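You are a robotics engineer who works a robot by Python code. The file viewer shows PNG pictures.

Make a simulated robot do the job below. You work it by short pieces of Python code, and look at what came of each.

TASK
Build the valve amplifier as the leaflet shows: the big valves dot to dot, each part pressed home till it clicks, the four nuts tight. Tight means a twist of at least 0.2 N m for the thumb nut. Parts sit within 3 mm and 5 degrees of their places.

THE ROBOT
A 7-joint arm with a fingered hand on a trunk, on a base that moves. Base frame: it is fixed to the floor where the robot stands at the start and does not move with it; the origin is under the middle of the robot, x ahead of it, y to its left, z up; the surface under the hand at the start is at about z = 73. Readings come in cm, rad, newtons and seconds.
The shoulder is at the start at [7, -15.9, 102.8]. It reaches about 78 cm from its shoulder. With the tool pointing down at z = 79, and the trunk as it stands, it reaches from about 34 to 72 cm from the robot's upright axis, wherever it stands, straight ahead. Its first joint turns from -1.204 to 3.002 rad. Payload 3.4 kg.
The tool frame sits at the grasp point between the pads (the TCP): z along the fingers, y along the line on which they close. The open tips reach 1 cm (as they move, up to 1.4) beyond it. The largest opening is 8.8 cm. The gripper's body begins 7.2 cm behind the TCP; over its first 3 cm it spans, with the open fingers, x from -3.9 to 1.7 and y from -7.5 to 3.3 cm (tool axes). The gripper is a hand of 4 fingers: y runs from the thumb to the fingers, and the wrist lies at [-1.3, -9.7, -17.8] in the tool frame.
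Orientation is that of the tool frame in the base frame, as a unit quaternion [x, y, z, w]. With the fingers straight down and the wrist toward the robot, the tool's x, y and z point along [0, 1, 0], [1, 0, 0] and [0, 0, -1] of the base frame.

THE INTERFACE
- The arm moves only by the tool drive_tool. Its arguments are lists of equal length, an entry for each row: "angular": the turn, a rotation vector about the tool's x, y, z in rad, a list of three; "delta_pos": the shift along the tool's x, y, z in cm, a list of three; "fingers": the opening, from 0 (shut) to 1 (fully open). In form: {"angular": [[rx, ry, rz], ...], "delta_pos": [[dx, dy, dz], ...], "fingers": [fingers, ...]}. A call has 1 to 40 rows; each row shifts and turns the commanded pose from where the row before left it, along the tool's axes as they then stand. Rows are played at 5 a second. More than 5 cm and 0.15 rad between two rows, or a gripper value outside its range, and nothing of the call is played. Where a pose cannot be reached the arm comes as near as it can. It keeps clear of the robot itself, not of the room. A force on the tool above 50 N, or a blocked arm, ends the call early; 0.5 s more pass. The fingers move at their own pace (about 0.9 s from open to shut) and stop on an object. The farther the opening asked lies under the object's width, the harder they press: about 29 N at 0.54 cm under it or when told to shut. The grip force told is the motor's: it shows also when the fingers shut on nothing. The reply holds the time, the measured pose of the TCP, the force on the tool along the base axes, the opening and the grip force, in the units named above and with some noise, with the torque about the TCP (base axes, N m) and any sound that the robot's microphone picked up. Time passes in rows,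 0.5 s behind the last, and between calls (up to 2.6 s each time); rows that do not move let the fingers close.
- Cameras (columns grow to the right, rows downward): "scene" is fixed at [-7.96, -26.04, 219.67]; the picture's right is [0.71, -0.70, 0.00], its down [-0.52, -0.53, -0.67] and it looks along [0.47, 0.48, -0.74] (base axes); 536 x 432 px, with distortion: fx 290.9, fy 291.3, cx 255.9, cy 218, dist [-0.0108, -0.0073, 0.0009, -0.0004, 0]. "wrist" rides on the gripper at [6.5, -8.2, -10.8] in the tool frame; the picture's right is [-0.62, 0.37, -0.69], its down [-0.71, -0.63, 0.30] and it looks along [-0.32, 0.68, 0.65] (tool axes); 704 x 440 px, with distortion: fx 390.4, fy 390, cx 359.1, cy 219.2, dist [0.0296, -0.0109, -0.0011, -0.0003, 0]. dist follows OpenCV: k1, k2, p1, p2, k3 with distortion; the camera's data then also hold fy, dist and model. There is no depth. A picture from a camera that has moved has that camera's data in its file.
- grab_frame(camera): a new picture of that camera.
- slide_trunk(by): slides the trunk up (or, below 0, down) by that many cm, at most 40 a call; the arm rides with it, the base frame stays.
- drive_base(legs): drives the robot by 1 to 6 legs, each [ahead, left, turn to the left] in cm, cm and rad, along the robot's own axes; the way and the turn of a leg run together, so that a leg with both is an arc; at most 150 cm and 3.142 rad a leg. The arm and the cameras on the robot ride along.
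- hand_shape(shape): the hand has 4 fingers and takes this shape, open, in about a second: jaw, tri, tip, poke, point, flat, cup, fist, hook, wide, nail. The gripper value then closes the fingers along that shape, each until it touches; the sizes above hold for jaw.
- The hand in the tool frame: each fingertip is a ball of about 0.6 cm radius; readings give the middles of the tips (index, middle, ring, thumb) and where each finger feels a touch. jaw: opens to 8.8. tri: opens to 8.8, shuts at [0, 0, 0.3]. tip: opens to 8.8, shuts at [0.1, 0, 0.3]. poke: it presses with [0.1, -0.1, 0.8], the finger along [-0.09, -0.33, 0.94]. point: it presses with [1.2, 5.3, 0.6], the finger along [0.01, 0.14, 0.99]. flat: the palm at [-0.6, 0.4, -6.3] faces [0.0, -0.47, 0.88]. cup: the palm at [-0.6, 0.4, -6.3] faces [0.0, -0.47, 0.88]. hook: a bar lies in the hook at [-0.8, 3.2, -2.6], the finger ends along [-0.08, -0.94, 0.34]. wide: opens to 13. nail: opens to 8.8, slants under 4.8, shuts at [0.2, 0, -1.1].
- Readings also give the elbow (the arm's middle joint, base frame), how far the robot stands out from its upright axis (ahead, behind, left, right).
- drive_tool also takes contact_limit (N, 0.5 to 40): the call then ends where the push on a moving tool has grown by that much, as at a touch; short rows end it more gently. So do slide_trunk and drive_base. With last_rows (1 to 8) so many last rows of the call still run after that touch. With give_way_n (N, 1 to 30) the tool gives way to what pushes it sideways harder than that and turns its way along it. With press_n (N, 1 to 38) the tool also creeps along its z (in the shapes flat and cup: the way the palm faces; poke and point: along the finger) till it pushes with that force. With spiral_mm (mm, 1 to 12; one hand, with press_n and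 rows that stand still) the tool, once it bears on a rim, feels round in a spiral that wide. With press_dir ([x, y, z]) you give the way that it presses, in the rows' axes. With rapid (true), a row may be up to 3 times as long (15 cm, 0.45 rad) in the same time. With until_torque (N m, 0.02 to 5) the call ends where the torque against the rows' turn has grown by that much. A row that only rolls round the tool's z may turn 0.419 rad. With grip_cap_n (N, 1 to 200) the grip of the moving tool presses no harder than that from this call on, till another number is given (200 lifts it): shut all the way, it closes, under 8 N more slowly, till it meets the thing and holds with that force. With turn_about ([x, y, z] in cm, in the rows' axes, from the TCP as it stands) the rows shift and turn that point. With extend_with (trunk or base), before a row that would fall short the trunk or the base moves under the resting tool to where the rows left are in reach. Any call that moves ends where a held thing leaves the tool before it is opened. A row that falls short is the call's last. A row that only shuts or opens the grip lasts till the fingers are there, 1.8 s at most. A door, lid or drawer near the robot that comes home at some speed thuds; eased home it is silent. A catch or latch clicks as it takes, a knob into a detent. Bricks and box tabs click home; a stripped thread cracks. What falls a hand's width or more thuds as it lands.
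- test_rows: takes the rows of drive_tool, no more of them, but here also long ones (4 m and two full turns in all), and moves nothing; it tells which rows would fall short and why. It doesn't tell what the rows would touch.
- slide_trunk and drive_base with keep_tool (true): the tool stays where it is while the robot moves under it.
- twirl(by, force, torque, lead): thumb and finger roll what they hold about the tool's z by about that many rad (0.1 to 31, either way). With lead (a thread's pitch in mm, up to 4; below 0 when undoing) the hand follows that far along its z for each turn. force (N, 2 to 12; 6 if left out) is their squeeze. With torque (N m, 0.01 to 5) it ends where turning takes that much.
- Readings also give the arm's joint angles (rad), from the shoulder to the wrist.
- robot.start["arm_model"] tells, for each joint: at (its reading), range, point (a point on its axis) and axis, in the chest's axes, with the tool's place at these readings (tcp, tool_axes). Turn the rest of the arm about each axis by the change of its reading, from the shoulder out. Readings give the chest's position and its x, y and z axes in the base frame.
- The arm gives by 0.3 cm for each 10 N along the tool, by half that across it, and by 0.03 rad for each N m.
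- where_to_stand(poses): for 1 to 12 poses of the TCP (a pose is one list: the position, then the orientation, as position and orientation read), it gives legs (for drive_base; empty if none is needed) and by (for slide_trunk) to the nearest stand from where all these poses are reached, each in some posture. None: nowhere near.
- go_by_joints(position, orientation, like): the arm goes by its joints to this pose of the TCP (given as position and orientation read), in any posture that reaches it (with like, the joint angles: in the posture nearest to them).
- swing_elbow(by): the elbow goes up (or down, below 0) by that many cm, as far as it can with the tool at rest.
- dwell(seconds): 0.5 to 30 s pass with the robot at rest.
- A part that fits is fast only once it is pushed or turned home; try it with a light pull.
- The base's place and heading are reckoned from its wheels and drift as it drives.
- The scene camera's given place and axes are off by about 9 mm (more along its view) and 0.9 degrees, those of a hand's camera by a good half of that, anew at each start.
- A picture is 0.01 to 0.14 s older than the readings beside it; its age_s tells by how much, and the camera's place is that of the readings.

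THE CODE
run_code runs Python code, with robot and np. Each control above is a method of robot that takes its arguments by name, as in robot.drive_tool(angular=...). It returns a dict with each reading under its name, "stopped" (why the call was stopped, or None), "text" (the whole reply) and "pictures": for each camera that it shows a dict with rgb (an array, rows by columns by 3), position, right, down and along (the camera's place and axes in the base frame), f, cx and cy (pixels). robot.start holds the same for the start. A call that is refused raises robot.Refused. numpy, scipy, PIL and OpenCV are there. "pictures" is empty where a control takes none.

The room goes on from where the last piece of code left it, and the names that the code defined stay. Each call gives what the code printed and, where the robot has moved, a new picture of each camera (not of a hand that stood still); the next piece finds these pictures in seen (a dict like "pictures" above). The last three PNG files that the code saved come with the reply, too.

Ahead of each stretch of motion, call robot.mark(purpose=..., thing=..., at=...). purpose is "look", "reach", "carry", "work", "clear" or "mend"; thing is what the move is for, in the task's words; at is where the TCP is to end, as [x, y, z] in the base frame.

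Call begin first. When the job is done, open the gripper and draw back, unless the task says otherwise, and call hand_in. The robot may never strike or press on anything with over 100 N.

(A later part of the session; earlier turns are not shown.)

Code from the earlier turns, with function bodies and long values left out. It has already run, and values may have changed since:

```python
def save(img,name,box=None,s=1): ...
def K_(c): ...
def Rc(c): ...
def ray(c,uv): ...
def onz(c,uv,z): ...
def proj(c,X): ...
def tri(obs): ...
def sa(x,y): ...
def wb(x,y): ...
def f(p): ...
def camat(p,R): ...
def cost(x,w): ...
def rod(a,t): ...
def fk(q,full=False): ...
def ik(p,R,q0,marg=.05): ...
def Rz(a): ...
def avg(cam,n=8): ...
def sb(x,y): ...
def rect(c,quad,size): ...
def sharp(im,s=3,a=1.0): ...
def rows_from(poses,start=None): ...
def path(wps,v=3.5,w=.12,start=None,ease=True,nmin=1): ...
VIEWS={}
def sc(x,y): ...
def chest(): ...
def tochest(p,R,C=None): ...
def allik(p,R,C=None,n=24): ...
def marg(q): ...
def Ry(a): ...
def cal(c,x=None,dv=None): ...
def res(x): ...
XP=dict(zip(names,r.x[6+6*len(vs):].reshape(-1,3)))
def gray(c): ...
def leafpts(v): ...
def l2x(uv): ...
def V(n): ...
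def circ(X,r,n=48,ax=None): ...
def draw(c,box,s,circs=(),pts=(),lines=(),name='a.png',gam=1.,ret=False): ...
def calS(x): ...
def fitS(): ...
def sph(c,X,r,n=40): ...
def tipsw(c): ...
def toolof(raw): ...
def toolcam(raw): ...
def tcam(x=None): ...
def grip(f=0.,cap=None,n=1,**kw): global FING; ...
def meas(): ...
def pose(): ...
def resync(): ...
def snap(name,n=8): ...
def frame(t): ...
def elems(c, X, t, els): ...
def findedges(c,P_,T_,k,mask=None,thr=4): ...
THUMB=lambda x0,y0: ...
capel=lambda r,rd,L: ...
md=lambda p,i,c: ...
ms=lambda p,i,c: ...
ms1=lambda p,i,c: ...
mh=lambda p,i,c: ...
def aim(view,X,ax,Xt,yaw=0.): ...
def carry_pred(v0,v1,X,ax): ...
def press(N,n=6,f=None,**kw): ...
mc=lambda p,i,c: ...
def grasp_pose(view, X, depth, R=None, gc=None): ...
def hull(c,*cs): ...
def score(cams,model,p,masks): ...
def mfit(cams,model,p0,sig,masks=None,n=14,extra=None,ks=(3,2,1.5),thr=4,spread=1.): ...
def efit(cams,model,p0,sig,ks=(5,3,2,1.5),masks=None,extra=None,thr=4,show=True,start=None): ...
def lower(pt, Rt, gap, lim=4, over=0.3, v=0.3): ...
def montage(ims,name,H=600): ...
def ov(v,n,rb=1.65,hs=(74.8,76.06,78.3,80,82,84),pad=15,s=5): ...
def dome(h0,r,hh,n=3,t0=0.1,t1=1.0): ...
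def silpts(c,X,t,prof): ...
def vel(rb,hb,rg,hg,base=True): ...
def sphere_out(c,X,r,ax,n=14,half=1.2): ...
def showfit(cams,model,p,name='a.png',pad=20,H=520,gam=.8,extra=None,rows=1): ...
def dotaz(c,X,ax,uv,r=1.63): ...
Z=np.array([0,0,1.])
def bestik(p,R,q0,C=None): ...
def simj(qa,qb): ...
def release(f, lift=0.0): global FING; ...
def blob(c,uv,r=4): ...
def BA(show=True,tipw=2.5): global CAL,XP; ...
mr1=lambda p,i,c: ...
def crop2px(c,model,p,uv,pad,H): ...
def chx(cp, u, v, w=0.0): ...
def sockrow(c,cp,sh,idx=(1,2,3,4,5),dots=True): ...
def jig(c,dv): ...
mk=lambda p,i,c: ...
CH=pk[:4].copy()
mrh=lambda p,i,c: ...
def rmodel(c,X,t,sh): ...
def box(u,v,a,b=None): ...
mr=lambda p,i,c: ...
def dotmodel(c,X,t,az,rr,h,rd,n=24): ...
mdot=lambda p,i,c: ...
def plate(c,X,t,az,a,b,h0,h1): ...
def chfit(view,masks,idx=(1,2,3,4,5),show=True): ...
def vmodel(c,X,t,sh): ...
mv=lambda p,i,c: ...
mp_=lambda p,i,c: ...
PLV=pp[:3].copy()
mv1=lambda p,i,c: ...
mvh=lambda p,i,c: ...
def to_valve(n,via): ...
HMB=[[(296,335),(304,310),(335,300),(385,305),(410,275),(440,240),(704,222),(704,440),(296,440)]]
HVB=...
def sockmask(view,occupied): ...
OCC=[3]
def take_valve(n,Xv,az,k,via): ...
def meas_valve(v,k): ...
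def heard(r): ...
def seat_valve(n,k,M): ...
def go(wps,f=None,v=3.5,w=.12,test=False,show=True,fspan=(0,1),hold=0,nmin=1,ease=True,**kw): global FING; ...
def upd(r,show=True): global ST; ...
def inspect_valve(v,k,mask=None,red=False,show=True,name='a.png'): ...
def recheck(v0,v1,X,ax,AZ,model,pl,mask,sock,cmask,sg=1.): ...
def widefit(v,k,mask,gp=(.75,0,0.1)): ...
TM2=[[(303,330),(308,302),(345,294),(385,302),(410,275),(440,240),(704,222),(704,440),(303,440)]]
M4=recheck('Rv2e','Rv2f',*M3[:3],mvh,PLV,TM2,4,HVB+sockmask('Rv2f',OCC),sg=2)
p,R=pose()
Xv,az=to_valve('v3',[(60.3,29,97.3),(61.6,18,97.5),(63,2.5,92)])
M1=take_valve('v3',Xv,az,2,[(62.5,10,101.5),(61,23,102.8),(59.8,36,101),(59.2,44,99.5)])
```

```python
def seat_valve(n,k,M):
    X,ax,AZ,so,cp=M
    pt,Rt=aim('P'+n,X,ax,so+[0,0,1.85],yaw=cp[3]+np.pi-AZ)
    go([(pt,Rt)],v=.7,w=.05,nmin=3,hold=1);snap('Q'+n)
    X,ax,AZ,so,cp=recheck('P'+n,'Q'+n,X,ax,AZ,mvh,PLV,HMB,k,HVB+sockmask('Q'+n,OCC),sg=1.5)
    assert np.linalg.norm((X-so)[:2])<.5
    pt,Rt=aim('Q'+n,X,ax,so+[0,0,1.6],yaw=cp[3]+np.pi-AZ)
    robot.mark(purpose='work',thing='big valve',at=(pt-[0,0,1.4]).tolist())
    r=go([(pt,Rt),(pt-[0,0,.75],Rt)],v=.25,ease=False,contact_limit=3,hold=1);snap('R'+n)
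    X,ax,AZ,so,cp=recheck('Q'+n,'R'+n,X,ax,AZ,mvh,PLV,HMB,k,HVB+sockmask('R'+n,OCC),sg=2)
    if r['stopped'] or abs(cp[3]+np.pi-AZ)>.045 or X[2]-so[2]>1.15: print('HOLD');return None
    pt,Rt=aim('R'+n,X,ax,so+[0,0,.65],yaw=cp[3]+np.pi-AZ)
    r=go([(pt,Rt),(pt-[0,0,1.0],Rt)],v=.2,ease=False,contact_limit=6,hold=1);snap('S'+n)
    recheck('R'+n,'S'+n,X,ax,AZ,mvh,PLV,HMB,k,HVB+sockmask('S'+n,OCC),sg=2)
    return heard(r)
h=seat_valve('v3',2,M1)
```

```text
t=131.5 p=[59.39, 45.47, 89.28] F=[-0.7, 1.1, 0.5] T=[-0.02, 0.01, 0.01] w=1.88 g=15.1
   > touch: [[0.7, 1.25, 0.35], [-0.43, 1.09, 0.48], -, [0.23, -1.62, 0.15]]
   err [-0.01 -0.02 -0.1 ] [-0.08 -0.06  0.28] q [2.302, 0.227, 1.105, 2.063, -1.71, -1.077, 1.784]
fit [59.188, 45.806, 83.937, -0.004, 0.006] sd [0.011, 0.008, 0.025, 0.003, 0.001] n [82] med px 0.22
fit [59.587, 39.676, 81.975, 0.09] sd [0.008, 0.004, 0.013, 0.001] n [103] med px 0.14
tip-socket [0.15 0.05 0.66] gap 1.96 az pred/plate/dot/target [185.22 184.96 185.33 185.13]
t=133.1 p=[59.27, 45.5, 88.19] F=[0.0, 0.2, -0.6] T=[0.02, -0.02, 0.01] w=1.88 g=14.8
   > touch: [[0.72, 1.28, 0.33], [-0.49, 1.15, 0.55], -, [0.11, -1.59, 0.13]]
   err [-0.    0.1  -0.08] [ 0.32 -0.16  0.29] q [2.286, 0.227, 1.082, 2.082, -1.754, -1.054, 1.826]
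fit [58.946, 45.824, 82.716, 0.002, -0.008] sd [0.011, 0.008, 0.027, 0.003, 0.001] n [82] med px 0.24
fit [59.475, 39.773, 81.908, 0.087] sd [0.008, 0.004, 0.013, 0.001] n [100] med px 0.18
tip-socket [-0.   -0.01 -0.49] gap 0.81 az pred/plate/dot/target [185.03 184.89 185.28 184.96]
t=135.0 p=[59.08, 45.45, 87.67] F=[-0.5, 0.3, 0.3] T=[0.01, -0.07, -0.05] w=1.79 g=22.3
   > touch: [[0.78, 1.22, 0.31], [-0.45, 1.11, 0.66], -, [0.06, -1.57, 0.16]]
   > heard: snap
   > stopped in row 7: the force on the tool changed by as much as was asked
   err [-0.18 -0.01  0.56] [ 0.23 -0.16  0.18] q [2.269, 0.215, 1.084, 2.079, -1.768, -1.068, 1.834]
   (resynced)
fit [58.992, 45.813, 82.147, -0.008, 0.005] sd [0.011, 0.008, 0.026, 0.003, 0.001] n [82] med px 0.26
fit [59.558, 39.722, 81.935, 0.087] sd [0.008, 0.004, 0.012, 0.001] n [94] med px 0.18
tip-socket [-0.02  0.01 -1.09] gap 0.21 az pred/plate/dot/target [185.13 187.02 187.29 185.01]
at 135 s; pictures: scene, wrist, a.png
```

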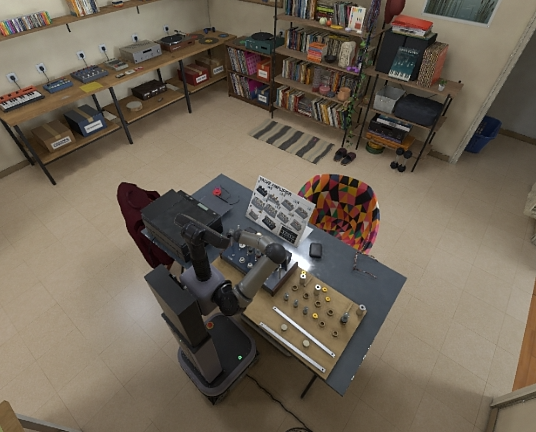

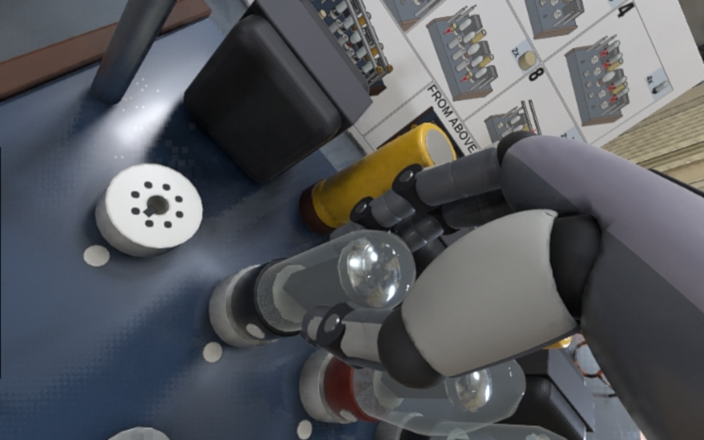

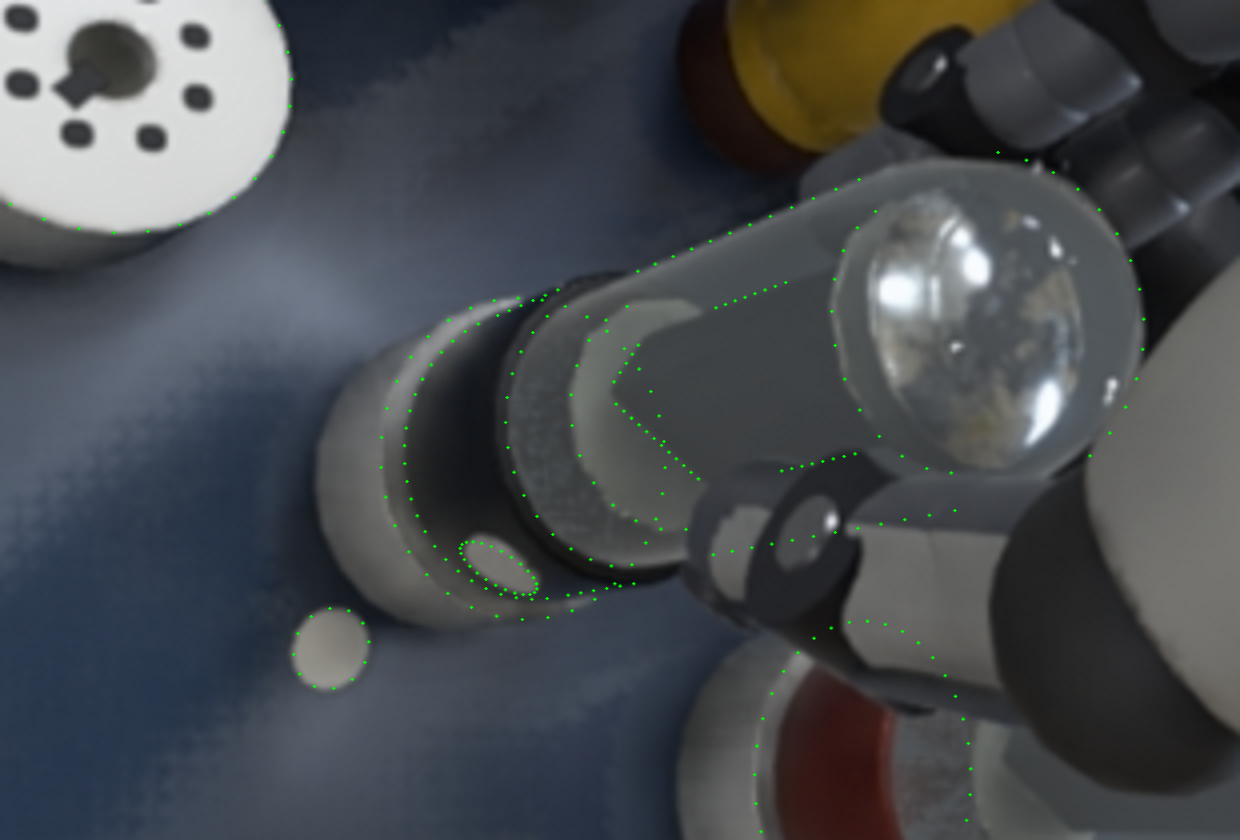

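```python
assert h;OCC.append(2)
robot.mark(purpose='clear',thing='big valve',at=[59,45.5,93])
release(.56)
Xv,az=to_valve('v5',[(59.5,40,96.5),(61,22,97.8),(63,0,95.5),(64.3,-13,91)])
M1=take_valve('v5',Xv,az,1,[(63.5,0,99.5),(61.5,21,102.8),(59.8,38,101),(58.8,49.5,99.5)])
```

```text
t=136.7 p=[59.06, 45.48, 87.63] F=[-0.2, -0.4, -0.7] T=[-0.02, -0.06, 0.0] w=4.9 g=0.1
   > mean force: [0.12, 0.14, 0.34]
t=141.4 p=[64.52, -15.54, 86.24] F=[-0.4, -0.7, -0.2] T=[-0.02, -0.01, -0.05] w=5.11 g=0.1
   err [ 0.01 -0.03 -0.06] [ 0.26 -0.25  0.11] q [2.136, 1.304, 0.777, 0.84, -0.667, -1.297, -1.347]
scores [5.16 5.16 5.16 5.16]
fit [64.493, -15.455, 75.836] sd [0.012, 0.004, 0.022] n [107] med px 0.3
az 221.06248789890094
t=142.9 p=[64.78, -15.3, 81.44] F=[0.0, -0.5, -0.4] T=[-0.01, 0.0, 0.0] w=5.11 g=0.0
   err [ 0.17  0.04 -0.25] [ 0.16 -0.2   0.01] q [1.932, 1.306, 0.866, 0.84, -0.604, -1.204, -1.417]
t=144.8 p=[64.76, -15.35, 81.45] F=[-0.8, 0.6, -0.4] T=[-0.03, 0.03, -0.01] w=2.18 g=15.3
   > mean force: [0.03, 0.07, 0.03]
   > touch: [[0.58, 1.44, 0.21], [-0.64, 1.25, 0.25], -, [0.06, -1.54, 0.27]]
   tips [[0.76, 1.73, 0.3], [-0.8, 1.58, 0.27], [-2.16, -0.61, -4.91], [0.13, -1.88, 0.19]]
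t=150.7 p=[58.6, 52.1, 91.24] F=[-0.2, 0.3, -0.7] T=[-0.03, 0.04, 0.0] w=2.0 g=22.3
   > touch: [[0.51, 1.33, 0.29], [-0.75, 1.25, 0.3], -, [0.12, -1.49, 0.22]]
   err [0.01 0.3  0.04] [ 0.  0. -0.] q [2.501, -0.084, 1.052, 1.866, -1.435, -0.944, 1.78]
scores [6.41 6.41 6.41 6.41 6.4  6.4 ]
fit [58.451, 52.153, 85.767, 0.014, 0.003] sd [0.012, 0.011, 0.031, 0.003, 0.002] n [86] med px 0.22
fit [59.617, 39.661, 81.938, 0.089] sd [0.018, 0.012, 0.032, 0.001] n [64] med px 0.18
base in tool [ 0.02 -0.14  5.41] base [58.45 52.15 85.77] socket [58.54 51.8  81.94] az plate/dot/target [178.91 179.49 185.09]
at 151 s; pictures: scene, wrist, a.png
```

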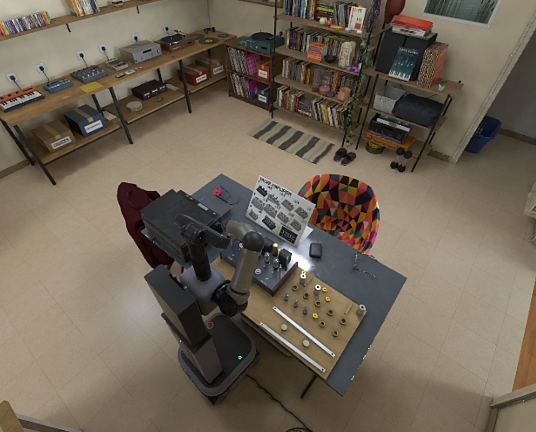

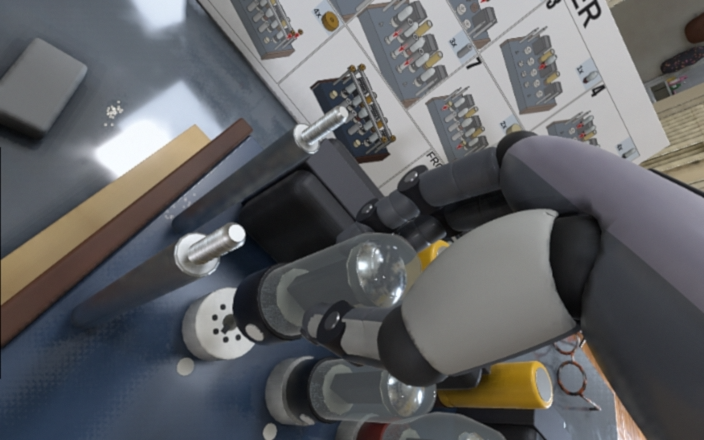

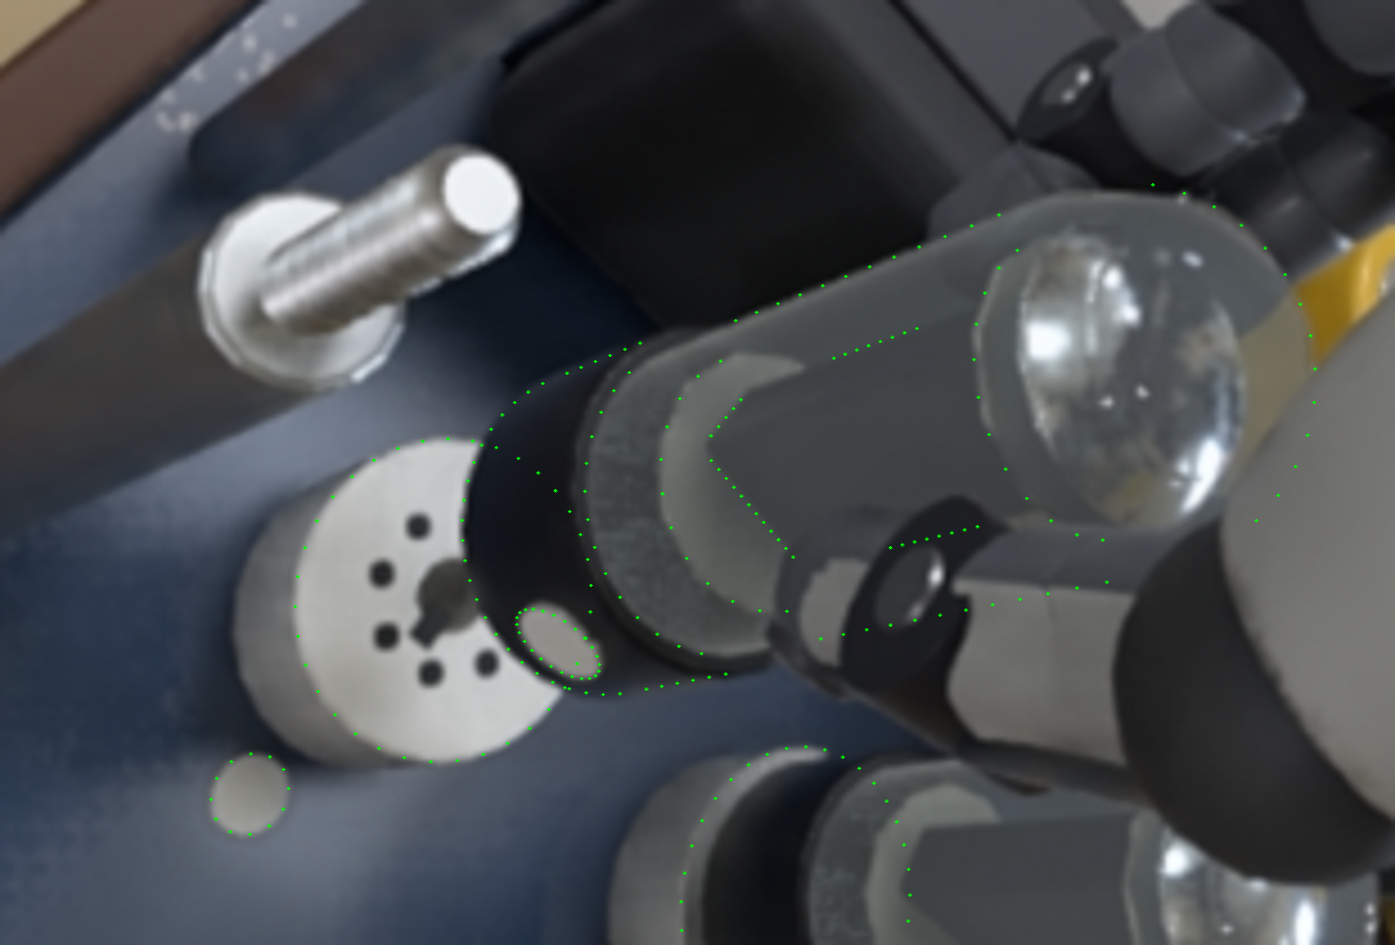

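```python
for k in ('pB','pF'): print(k,Rz(-CH[3])@(XP[k]-CH[:3]))
c=V('Pv5');cp=M1[4]
for u in ((236.3,232.6),(343,112)): print(Rz(-cp[3])@(onz(c,u,cp[2]+11.67)-cp[:3]))
PU,PV,PT_=3.04,17.2,11.67
_sockmask=sockmask
def sockmask(view,occupied):
    c=V(view);out=_sockmask(view,occupied)
    for su in (1,-1):
        for sv in (1,-1):
            b=chx(CH,su*PU,sv*PV)
            if ((b+[0,0,PT_]-c['position'])@c['along'])>2 and np.abs(proj(c,b+[0,0,8])-[352,220]).max()<500: out.append(hull(c,circ(b+[0,0,-1.6],.8),circ(b+[0,0,10],.8),circ(b+[0,0,PT_+.1],.45)))
    return out
_recheck=recheck
def recheck(v0,v1,X,ax,AZ,model,pl,mask,sock,cmask,sg=1.):
    return _recheck(v0,v1,X,ax,AZ,model,pl,mask+sockmask(v1,[]),sock,cmask,sg)
h=seat_valve('v5',1,M1)
```

```text
pB [  2.81 -17.13  11.65]
pF [ -3.29 -17.17  11.71]
[-3.24 17.19 11.67]
[ 2.85 17.19 11.67]
t=152.3 p=[58.77, 51.64, 89.15] F=[-0.5, 0.1, -0.7] T=[-0.04, 0.03, 0.06] w=2.0 g=21.4
   > touch: [[0.49, 1.34, 0.28], [-0.69, 1.36, 0.3], -, [0.01, -1.47, 0.13]]
   err [ 0.16  0.2  -0.07] [ 0.09 -0.1  -0.05] q [2.471, -0.059, 1.009, 1.936, -1.573, -0.852, 1.805]
fit [58.624, 51.494, 83.562, 0.007, 0.0] sd [0.012, 0.008, 0.027, 0.003, 0.002] n [82] med px 0.3
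fit [59.597, 39.679, 81.925, 0.09] sd [0.017, 0.01, 0.027, 0.001] n [55] med px 0.15
tip-socket [ 0.11 -0.32  0.34] gap 1.64 az pred/plate/dot/target [184.95 184.62 186.45 185.15]
t=153.9 p=[58.72, 51.82, 88.34] F=[0.2, -1.0, 0.1] T=[-0.03, -0.01, 0.02] w=2.07 g=15.1
   > touch: [[0.55, 1.26, 0.25], [-0.5, 1.18, 0.21], -, [-0.13, -1.65, 0.16]]
   err [ 0.27  0.05 -0.1 ] [-0.24  0.09 -0.07] q [2.466, -0.091, 1.002, 1.927, -1.581, -0.852, 1.836]
fit [58.495, 51.926, 82.894, -0.0, -0.003] sd [0.013, 0.009, 0.03, 0.003, 0.002] n [85] med px 0.25
fit [59.583, 39.795, 81.969, 0.089] sd [0.023, 0.013, 0.035, 0.002] n [43] med px 0.24
tip-socket [-0.   -0.   -0.37] gap 0.93 az pred/plate/dot/target [185.06 193.01 193.86 185.12]
HOLD
at 154 s; pictures: scene, wrist, a.png
```

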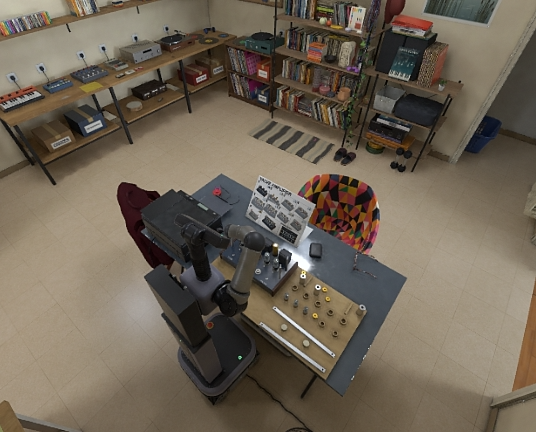

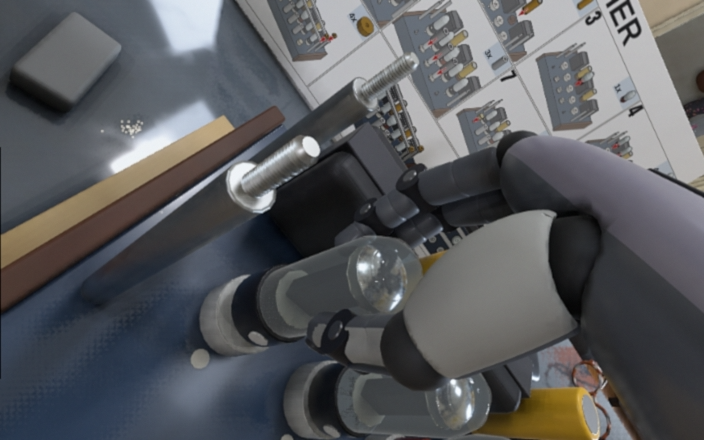

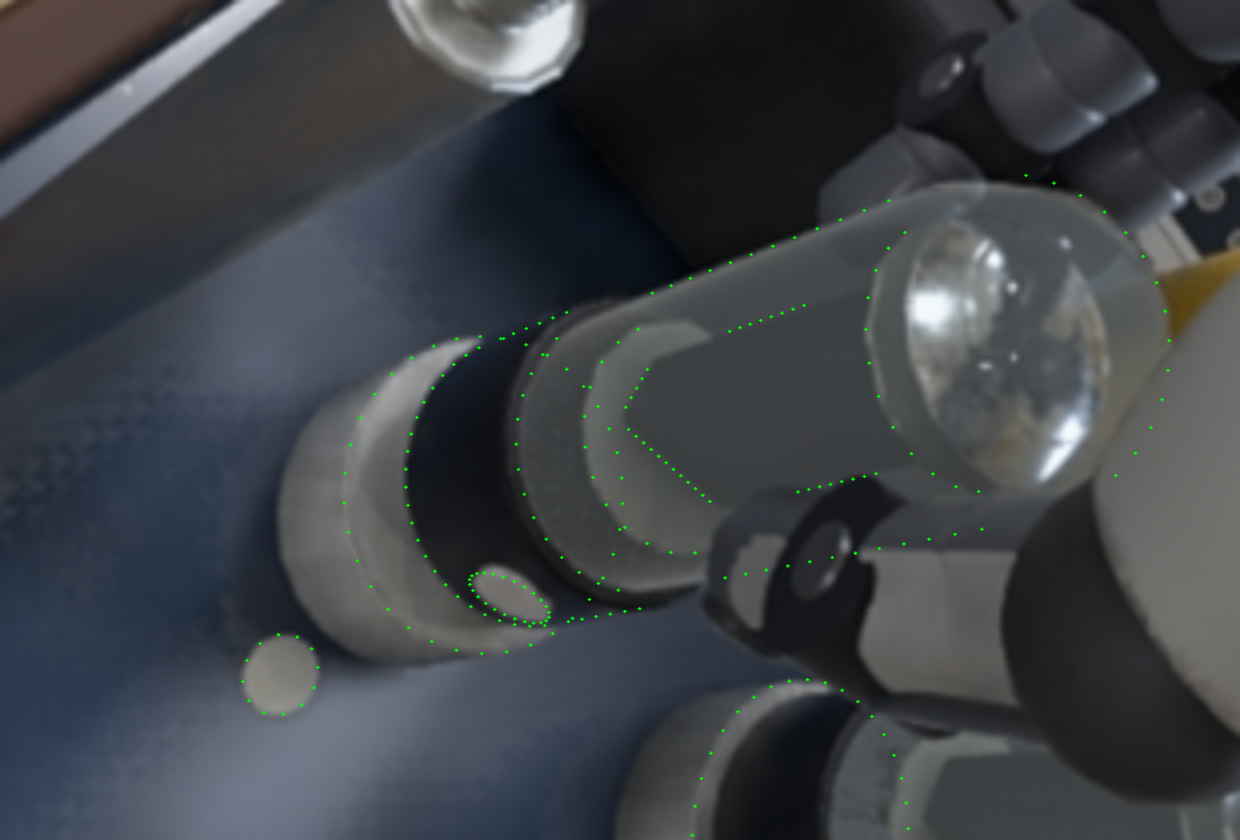

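```python
def cur(v,k,start):
    return recheck(v,v,*start,mvh,PLV,HMB,k,HVB+sockmask(v,OCC),sg=2)
c=V('Rv5');M=cur('Rv5',1,(np.array([58.495,51.926,82.894]),Z,np.radians(193.4)))
X,ax,AZ,so,cp=M
pt,Rt=aim('Rv5',X,ax,so+[0,0,.8],yaw=cp[3]+np.pi-AZ)
r=go([(pt,Rt)],v=.25,w=.05,ease=False,hold=1,grip_cap_n=15);snap('Rv5b')
M=recheck('Rv5','Rv5b',X,ax,AZ,mvh,PLV,HMB,1,HVB+sockmask('Rv5b',OCC),sg=2)
X,ax,AZ,so,cp=M
if abs(cp[3]+np.pi-AZ)<.04:
    pt,Rt=aim('Rv5b',X,ax,so+[0,0,.6],yaw=cp[3]+np.pi-AZ)
    r=go([(pt,Rt),(pt-[0,0,1.0],Rt)],v=.2,ease=False,contact_limit=6,hold=1);snap('Sv5');h=heard(r)
    recheck('Rv5b','Sv5',X,ax,AZ,mvh,PLV,HMB,1,HVB+sockmask('Sv5',OCC),sg=2)
```

```text
fit [58.497, 51.934, 82.906, -0.002, -0.004] sd [0.013, 0.009, 0.03, 0.003, 0.002] n [80] med px 0.23
fit [59.583, 39.795, 81.969, 0.089] sd [0.023, 0.013, 0.035, 0.002] n [43] med px 0.24
tip-socket [ 0.01  0.01 -0.36] gap 0.94 az pred/plate/dot/target [193.4  193.85 193.96 185.12]
t=155.9 p=[58.53, 51.8, 88.2] F=[-1.1, 0.1, -0.3] T=[0.04, 0.0, -0.01] w=2.02 g=9.9
   > touch: [[0.52, 1.3, 0.34], [-0.52, 1.26, 0.29], -, [0.19, -1.58, 0.29]]
   err [ 0.06  0.03 -0.1 ] [ 0.17 -0.3   0.19] q [2.478, -0.147, 1.005, 1.89, -1.513, -0.925, 1.939]
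fit [58.428, 51.889, 82.679, -0.008, 0.026] sd [0.011, 0.009, 0.026, 0.003, 0.002] n [82] med px 0.2
fit [59.528, 39.706, 81.985, 0.088] sd [0.018, 0.013, 0.026, 0.001] n [51] med px 0.21
tip-socket [-0.02  0.01 -0.6 ] gap 0.69 az pred/plate/dot/target [185.45 178.87 180.24 185.04]
at 156 s; pictures: scene, wrist, a.png
```

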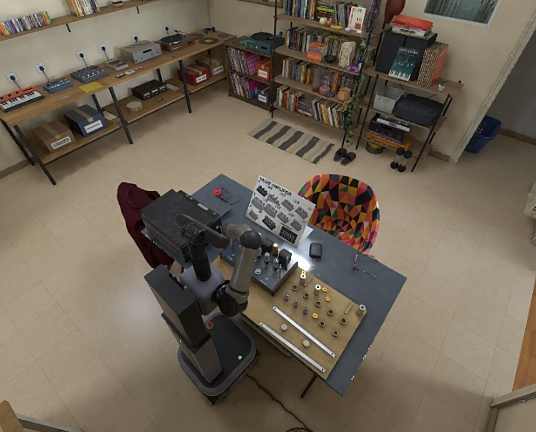

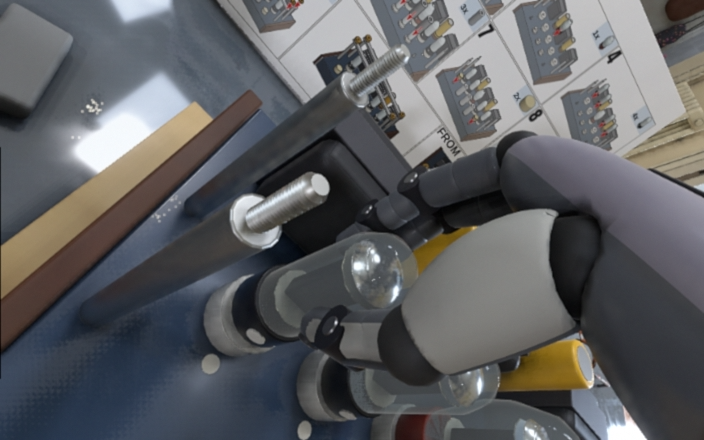

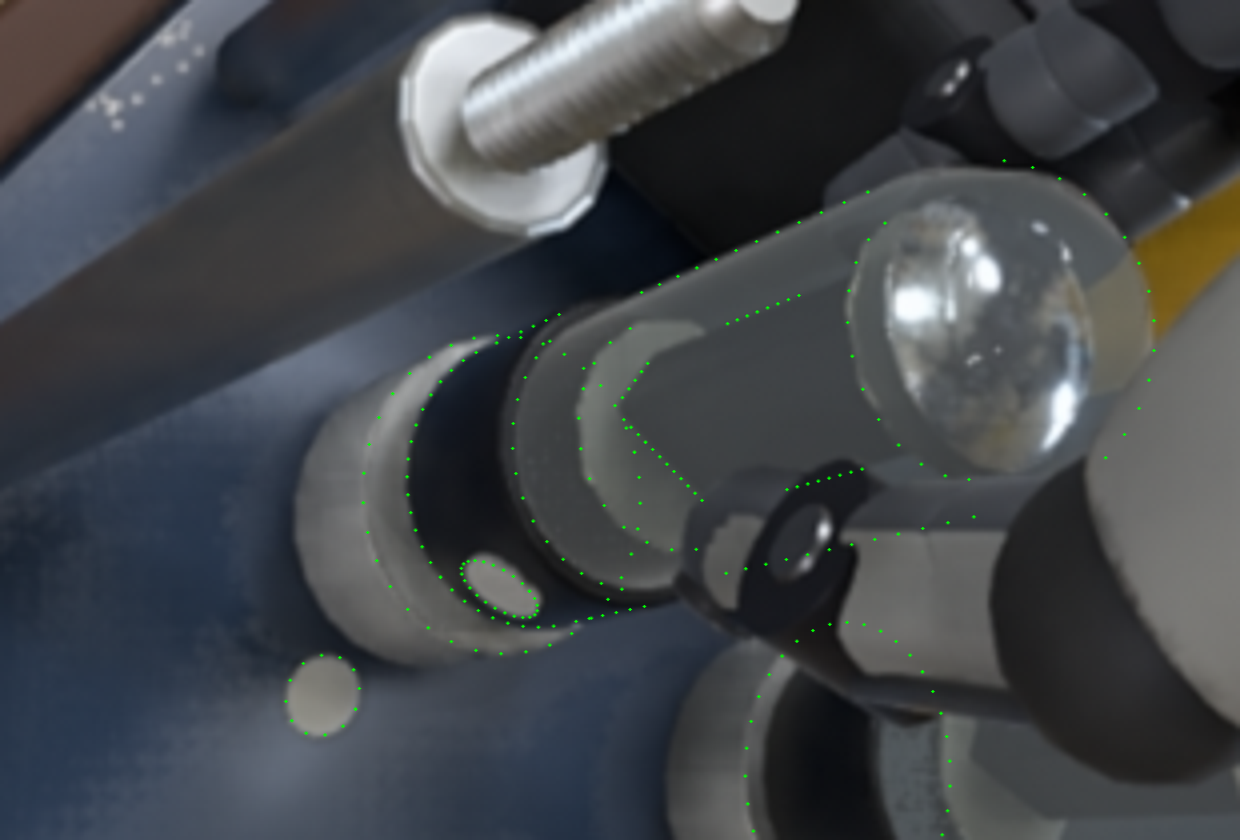

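```python
pt,Rt=aim('Rv5b',X,ax,so+[0,0,.66],yaw=cp[3]+np.pi-AZ)
r=go([(pt,Rt)],v=.25,w=.05,ease=False,hold=1);snap('Rv5c')
X,ax,AZ,so,cp=recheck('Rv5b','Rv5c',X,ax,AZ,mvh,PLV,HMB,1,HVB+sockmask('Rv5c',OCC),sg=2)
h=None
if abs(cp[3]+np.pi-AZ)<.04:
    pt,Rt=aim('Rv5c',X,ax,so+[0,0,.5],yaw=cp[3]+np.pi-AZ)
    r=go([(pt,Rt),(pt-[0,0,.9],Rt)],v=.2,ease=False,contact_limit=6,hold=1);snap('Sv5');h=heard(r)
    recheck('Rv5c','Sv5',X,ax,AZ,mvh,PLV,HMB,1,HVB+sockmask('Sv5',OCC),sg=2)
```

```text
t=156.9 p=[58.67, 51.71, 88.15] F=[1.2, -0.2, 0.3] T=[-0.02, -0.02, 0.02] w=2.02 g=10.2
   > touch: [[0.58, 1.33, 0.33], [-0.52, 1.17, 0.34], -, [0.11, -1.63, 0.2]]
   err [ 0.12  0.11 -0.11] [ 0.04 -0.27 -0.17] q [2.461, -0.091, 0.998, 1.932, -1.578, -0.864, 1.899]
fit [58.491, 51.733, 82.555, -0.001, -0.004] sd [0.011, 0.008, 0.026, 0.003, 0.002] n [81] med px 0.22
fit [59.629, 39.618, 81.961, 0.088] sd [0.018, 0.012, 0.027, 0.001] n [51] med px 0.25
tip-socket [-0.07 -0.02 -0.71] gap 0.59 az pred/plate/dot/target [184.58 183.95 184.64 185.04]
t=158.8 p=[58.64, 51.78, 87.53] F=[-1.3, 0.5, 2.2] T=[0.05, 0.0, 0.01] w=2.11 g=14.9
   > touch: [[0.58, 1.18, 0.27], [-0.51, 1.21, 0.42], -, [0.08, -1.61, 0.27]]
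   > heard: snap
   > stopped in row 7: the force on the tool changed by as much as was asked
   err [0.02 0.13 0.26] [ 0.18 -0.25  0.13] q [2.454, -0.098, 0.988, 1.932, -1.599, -0.843, 1.902]
   (resynced)
fit [58.494, 51.832, 82.161, -0.007, 0.007] sd [0.011, 0.008, 0.026, 0.003, 0.001] n [83] med px 0.21
fit [59.592, 39.684, 81.993, 0.088] sd [0.018, 0.015, 0.032, 0.001] n [44] med px 0.29
tip-socket [-0.02 -0.   -1.13] gap 0.17 az pred/plate/dot/target [185.44 184.12 186.16 185.02]
at 159 s; pictures: scene, wrist, a.png
```

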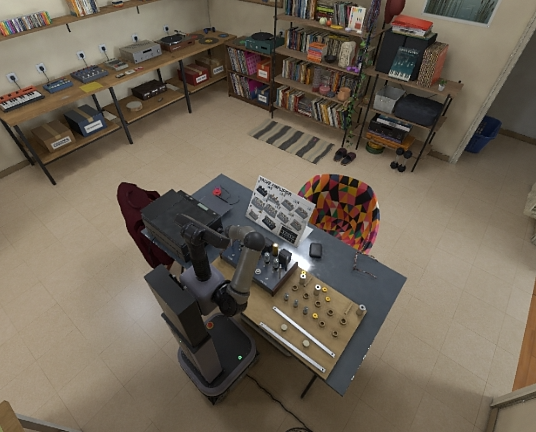

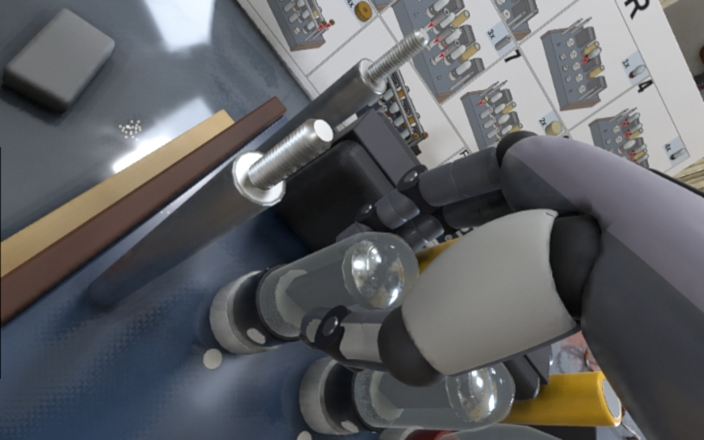

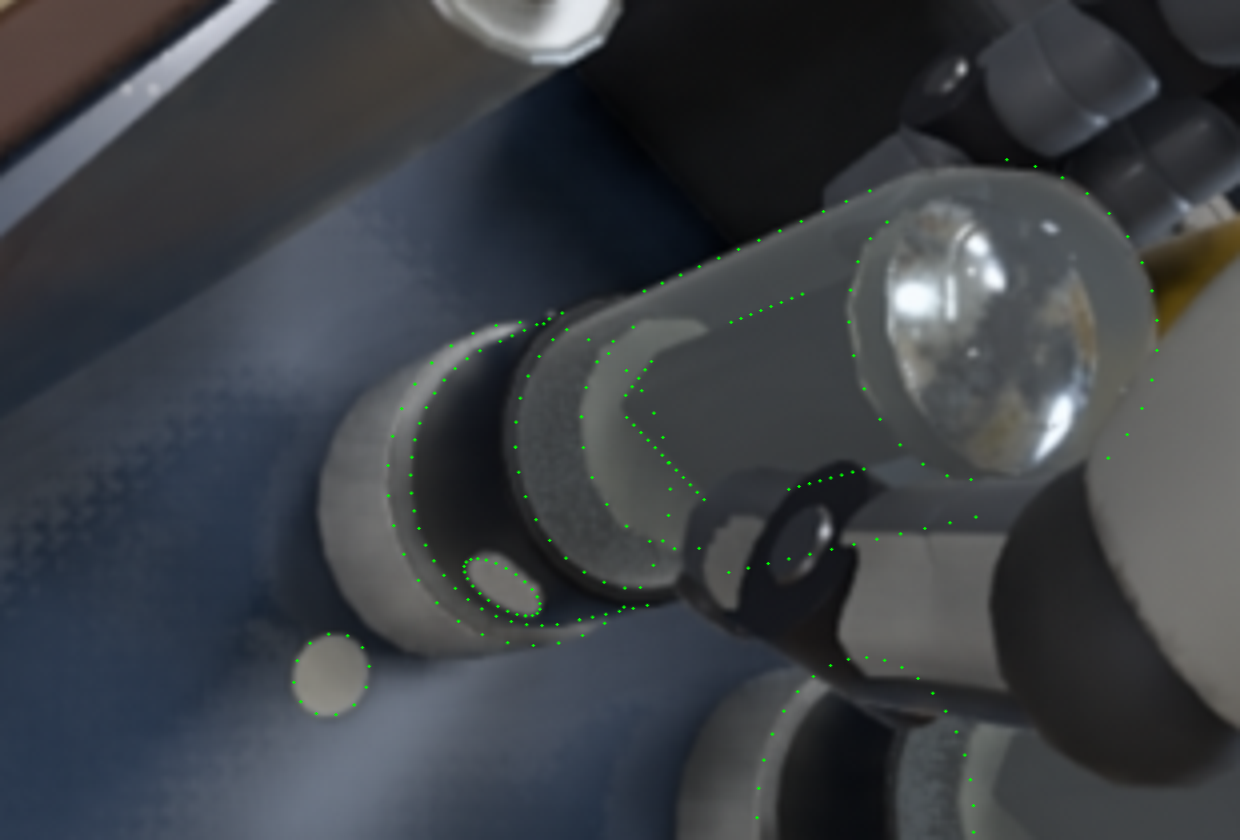

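```python
OCC.append(1)
SV={}
for n,obs in dict(a=[('W0',(393,546)),('B',(431,771))],b=[('W0',(476,607)),('C',(206,632))],c=[('W0',(551,668)),('C',(417,629)),('G',(76,150))]).items():
    SV[n],e=tri([(V(v),wb(*u)) for v,u in obs]);print(n,SV[n],e)
def ov(v,X,rb,hs,pad=15,s=8):
    c=V(v);cs=[circ([*X[:2],h],rb) for h in hs];u=proj(c,np.concatenate(cs));return draw(c,(*(u.min(0)-pad),*(u.max(0)+pad)),s,cs,ret=True,gam=.75)
montage([ov('C',SV['b'],1.05,(74.3,75.5,80)),ov('G',SV['c'],1.05,(74.3,75.5,80)),ov('g3',SV['c'],1.05,(74.3,75.5,78))],'a.png',600)
for u in ((20,577),(182,702),(323,808)): print(Rz(-CH[3])@(onz(V('A'),wb(*u),81.8)-CH[:3]))
save(VIEWS['A']['rgb'],'b.png',(40,315,200,440),7)
```

```text
a [53.96 13.23 79.41] [array([-0.1,  0. ]), array([ 0.2, -0.1])]
b [54.36  7.48 79.87] [array([0.4, 0.6]), array([-1.6, -0.5])]
c [54.97  1.4  79.48] [array([ 0.3, -0.3]), array([-0.2, -0.6]), array([-2.7, -0.1])]
[-7.29  5.77 -0.14]
[-7.37  0.02 -0.14]
[-7.36 -5.73 -0.14]
at 159 s; pictures: a.png, b.png
```

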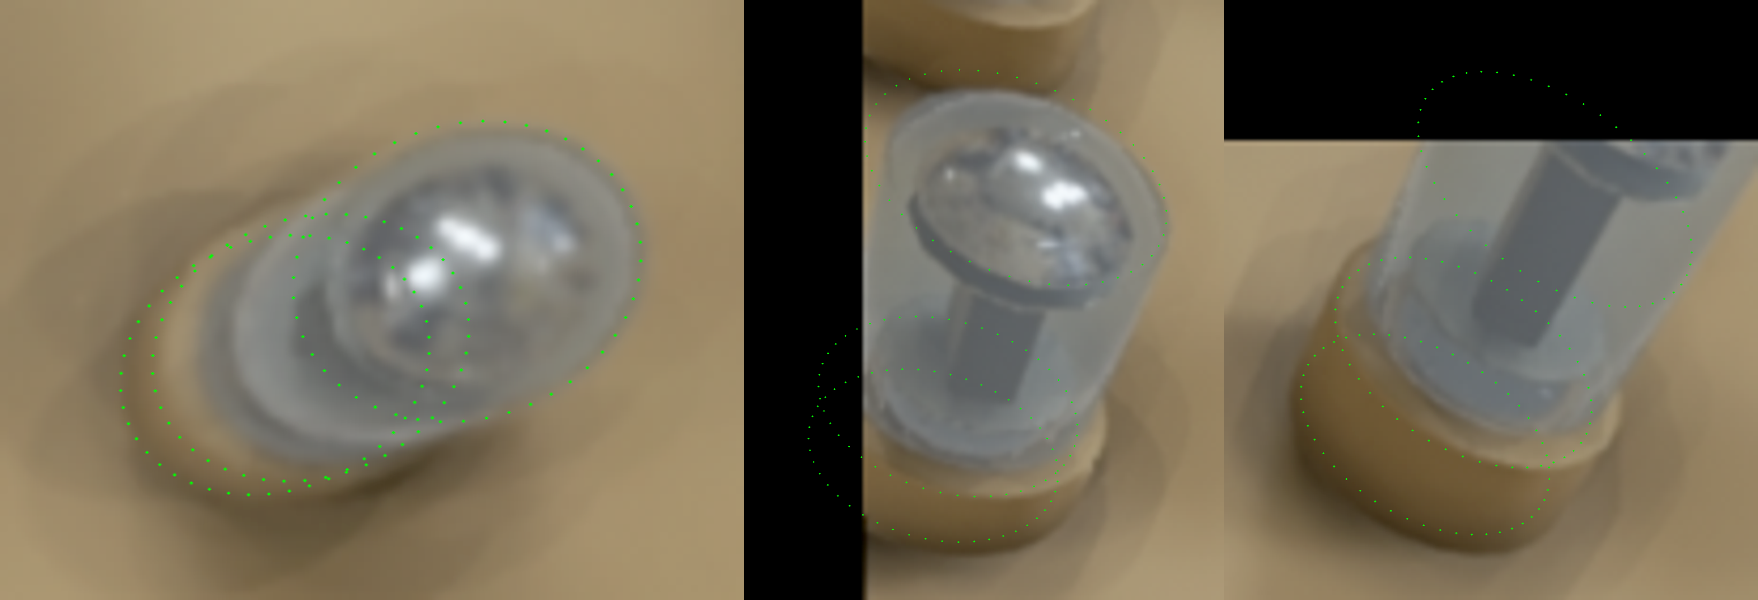

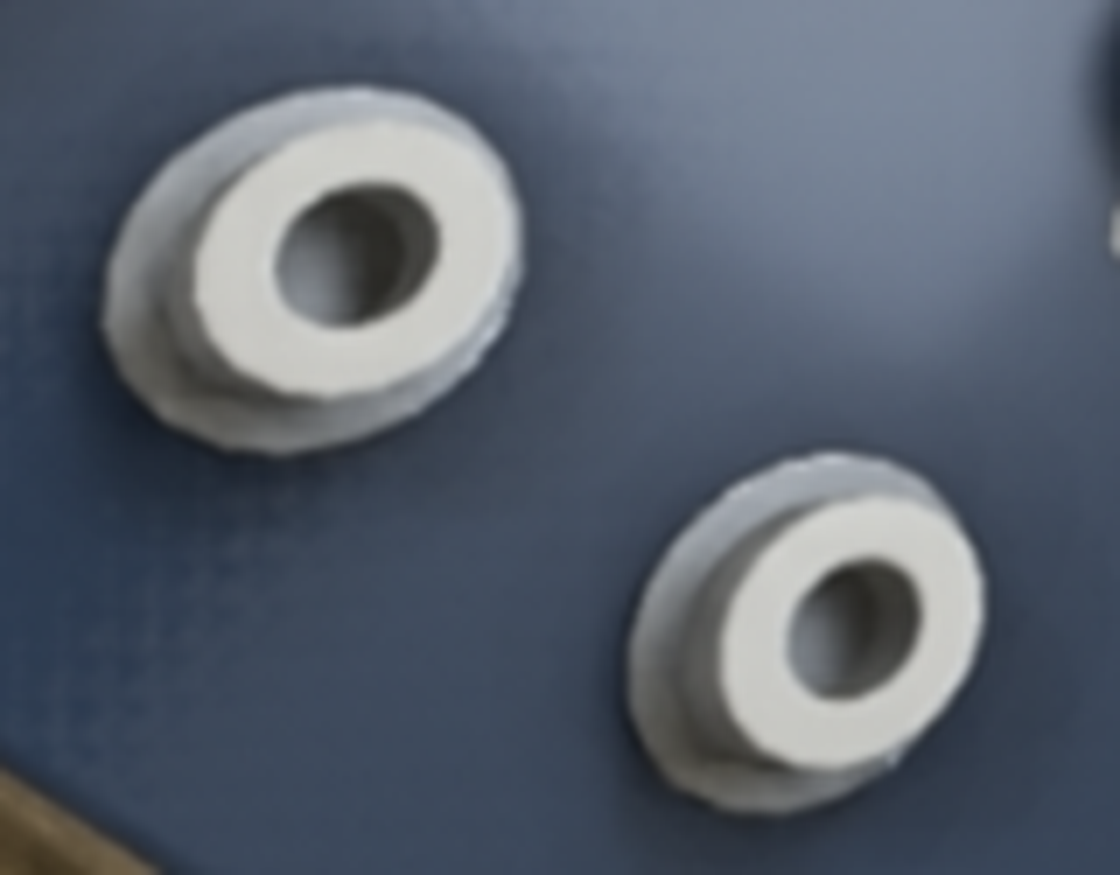

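```python
robot.mark(purpose='clear',thing='big valve',at=[58.6,51.8,93])
release(.54)
p,R=pose();X=SV['a']
wp=[(p+[0,0,5],R),((58,45,96.5),Ry(.1)),((55.5,30,97),Ry(0)),((54.3,19,96.5),Ry(-.1)),((X[0],X[1],90),Ry(-.15)),((X[0],X[1],83),Ry(-.15))]
assert go(wp,test=True)
robot.mark(purpose='reach',thing='small valve',at=[X[0],X[1],78.8])
go(wp,f=.48,v=3.8,fspan=(.3,.7),hold=1);snap('Ha');save(VIEWS['Ha']['rgb'],'a.png',(170,230,400,400),6)
```

```text
t=160.2 p=[58.73, 51.61, 87.49] F=[-0.1, 0.0, 0.1] T=[-0.02, -0.02, -0.01] w=4.66 g=0.1
   > mean force: [0.0, 0.52, 0.95]
17 rows: would fall short: row 13, 14, 15, 16, 17 (row 13: joint 4 at its end (1 is at the shoulder); short by 2.4 cm and 0.017 rad; the last pose is in reach with the trunk moved by 10.0 cm; with extend_with the robot looks for a place from which the rows are in reach)
Traceback (most recent call last):
  File "code77", line 6, in <module>
    assert go(wp,test=True)
           ~~^^^^^^^^^^^^^^
AssertionError
at 160 s; pictures: scene, wrist
```

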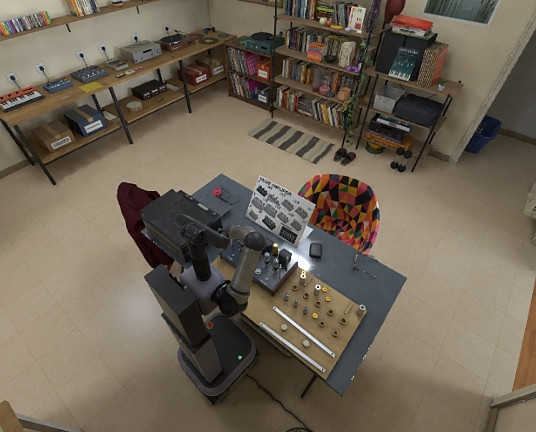

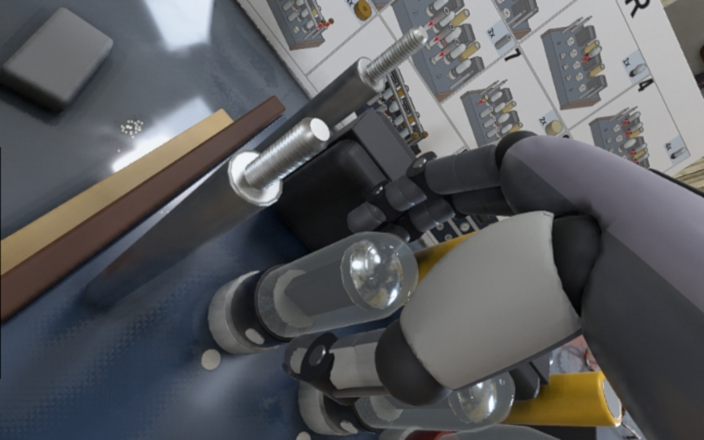

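```python
SC=fitS()
KN=[onz(SC,sc(*u),76.3) for u in ((484,716),(637,827))];BARS=[[onz(SC,sc(*u),75.05) for u in pr] for pr in (((331,695),(753,1012)),((421,583),(821,903)))];print(KN,BARS)
q0=np.array([2.3,1.,.9,2.,-1.7,-1.,1.])
for b in ([11.6,29.4,102.7],[11.6,29.4,110]):
  C=(np.array(b),np.eye(3));print(b)
  for n,p,y in [('a',(54,13.2,83),0),('a',(54,13.2,79),0),('c',(55,1.4,79),-.2),('transit',(54.5,18,96),0),('t3',(52.8,33.3,85),.1),('t1',(51.8,44.7,85),.1),('can3',(74.5,-18.8,79),-.55),('can3',(74.5,-18.8,84),-.55),('kn1',(*KN[0][:2],76),.8),('kn2',(*KN[1][:2],76),.5),('knR',(53.4,26.9,82),.1),('bar1',(37.5,-2,75),.06),('bar2',(46.7,-3,75),.06),('nutBL',(61,57,94),.6),('nutBL',(61,57,94),.1),('nutFR',(57.9,22.3,94),.1),('n1',(72.7,16.4,75),0)]:
    q,e_=bestik(p,Ry(y),q0,C);print('  ',n,y,q,round(e_,1),round(marg(q),2))
```

```text
[ 0.19 -0.45  0.26] [-0.42  0.16  0.77] [ 0.53  0.01 -0.1  -0.    0.01 -0.04 -0.05 -0.29 -0.05  0.28 -0.04 -0.09  0.12  0.13 -0.07 -0.12  0.11  0.06  0.03  0.02 -0.21  0.03]
[array([40.88,  3.51, 76.3 ]), array([42.43, -8.99, 76.3 ])] [[array([34.73, 12.64, 75.05]), array([ 38.9 , -21.56,  75.05])], [array([45.56, 13.71, 75.05]), array([ 47.61, -20.81,  75.05])]]
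[11.6, 29.4, 102.7]
   a 0 [ 2.    1.27  1.04  2.41 -2.21 -1.15  1.29] 0.0 0.11
   a 0 [ 1.97  1.23  0.9   2.38 -2.36 -1.07  1.4 ] 0.0 0.13
   c -0.2 [ 1.69  1.56  1.23  2.26 -2.29 -1.05  1.11] 0.0 0.26
   transit 0 [ 2.22  1.06  1.3   2.3  -1.75 -1.37  1.25] 0.0 0.22
   t3 0.1 [ 2.09  0.42  1.11  2.23 -2.01 -1.19  1.83] 0.0 0.28
   t1 0.1 [ 1.94  0.05  1.29  1.92 -1.95 -1.35  1.86] 0.0 0.46
   can3 -0.55 [ 1.79  0.83  0.71  0.76 -1.24 -0.63  0.5 ] 0.0 0.73
   can3 -0.55 [ 1.9   0.85  0.74  0.8  -1.3  -0.74  0.49] 0.0 0.76
   kn1 0.8 [ 1.18  2.01  1.49  2.41 -1.39 -0.58 -0.64] 0.0 0.11
   kn2 0.5 [ 1.36  2.09  1.39  2.09 -1.19 -0.67 -0.78] 0.0 0.42
   knR 0.1 [ 2.09  0.64  0.95  2.33 -2.18 -1.11  1.78] 0.0 0.18
   bar1 0.06 [ 1.1   2.25  1.36  2.51 -2.25 -0.39  0.56] 2.3 0.0
   bar2 0.06 [ 1.6   1.96  1.16  2.33 -2.17 -0.71  0.52] 0.0 0.19
   nutBL 0.6 [ 1.84 -0.23  1.55  1.1  -1.75 -1.14  0.82] 0.0 0.17
   nutBL 0.1 [ 1.86 -0.4   1.54  0.95 -1.88 -1.41  1.28] 0.0 0.01
   nutFR 0.1 [ 2.15  0.88  1.26  2.17 -1.8  -1.24  1.24] 0.0 0.35
   n1 0 [ 1.86  0.57  0.8   1.51 -2.   -0.64  1.28] 0.0 0.86
[11.6, 29.4, 110]
   a 0 [ 1.83  1.21  0.92  2.35 -2.49 -1.04  1.46] 0.0 0.17
   a 0 [ 1.51  1.2   1.12  2.28 -2.63 -1.03  1.46] 0.0 0.23
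   c -0.2 [ 1.31  1.48  1.36  2.16 -2.53 -0.9   1.28] 0.0 0.33
   transit 0 [ 2.12  1.07  1.14  2.38 -1.99 -1.26  1.38] 0.0 0.14
   t3 0.1 [ 1.96  0.34  0.96  2.2  -2.24 -1.14  1.99] 0.0 0.32
   t1 0.1 [ 1.72  0.03  1.22  1.89 -2.18 -1.36  1.92] 0.0 0.43
   can3 -0.55 [ 1.54  0.74  0.74  0.57 -1.08 -0.51  0.4 ] 0.0 0.54
   can3 -0.55 [ 1.71  0.81  0.74  0.72 -1.24 -0.59  0.5 ] 0.0 0.69
   kn1 0.8 [ 1.32  1.87  1.12  2.27 -1.57 -0.42 -0.62] 0.0 0.24
   kn2 0.5 [ 1.25  1.94  1.23  1.97 -1.07 -0.42 -0.98] 0.0 0.54
   knR 0.1 [ 1.97  0.51  0.78  2.26 -2.43 -1.04  2.  ] 0.0 0.25
   bar1 0.06 [ 1.64  2.25  0.77  2.39 -2.5  -0.52  0.47] 0.0 0.12
   bar2 0.06 [ 2.    1.96  0.59  2.19 -2.4  -0.63  0.55] 0.0 0.32
   nutBL 0.6 [ 1.65 -0.22  1.53  1.16 -1.97 -1.11  0.89] 0.0 0.18
   nutBL 0.1 [ 1.66 -0.38  1.53  1.01 -2.09 -1.38  1.36] 0.0 0.02
   nutFR 0.1 [ 2.07  0.86  1.09  2.22 -2.02 -1.12  1.39] 0.0 0.29
   n1 0 [ 1.7   0.48  0.74  1.38 -2.16 -0.52  1.46] 0.0 0.7
at 160 s; pictures: none, as the robot has not moved
```

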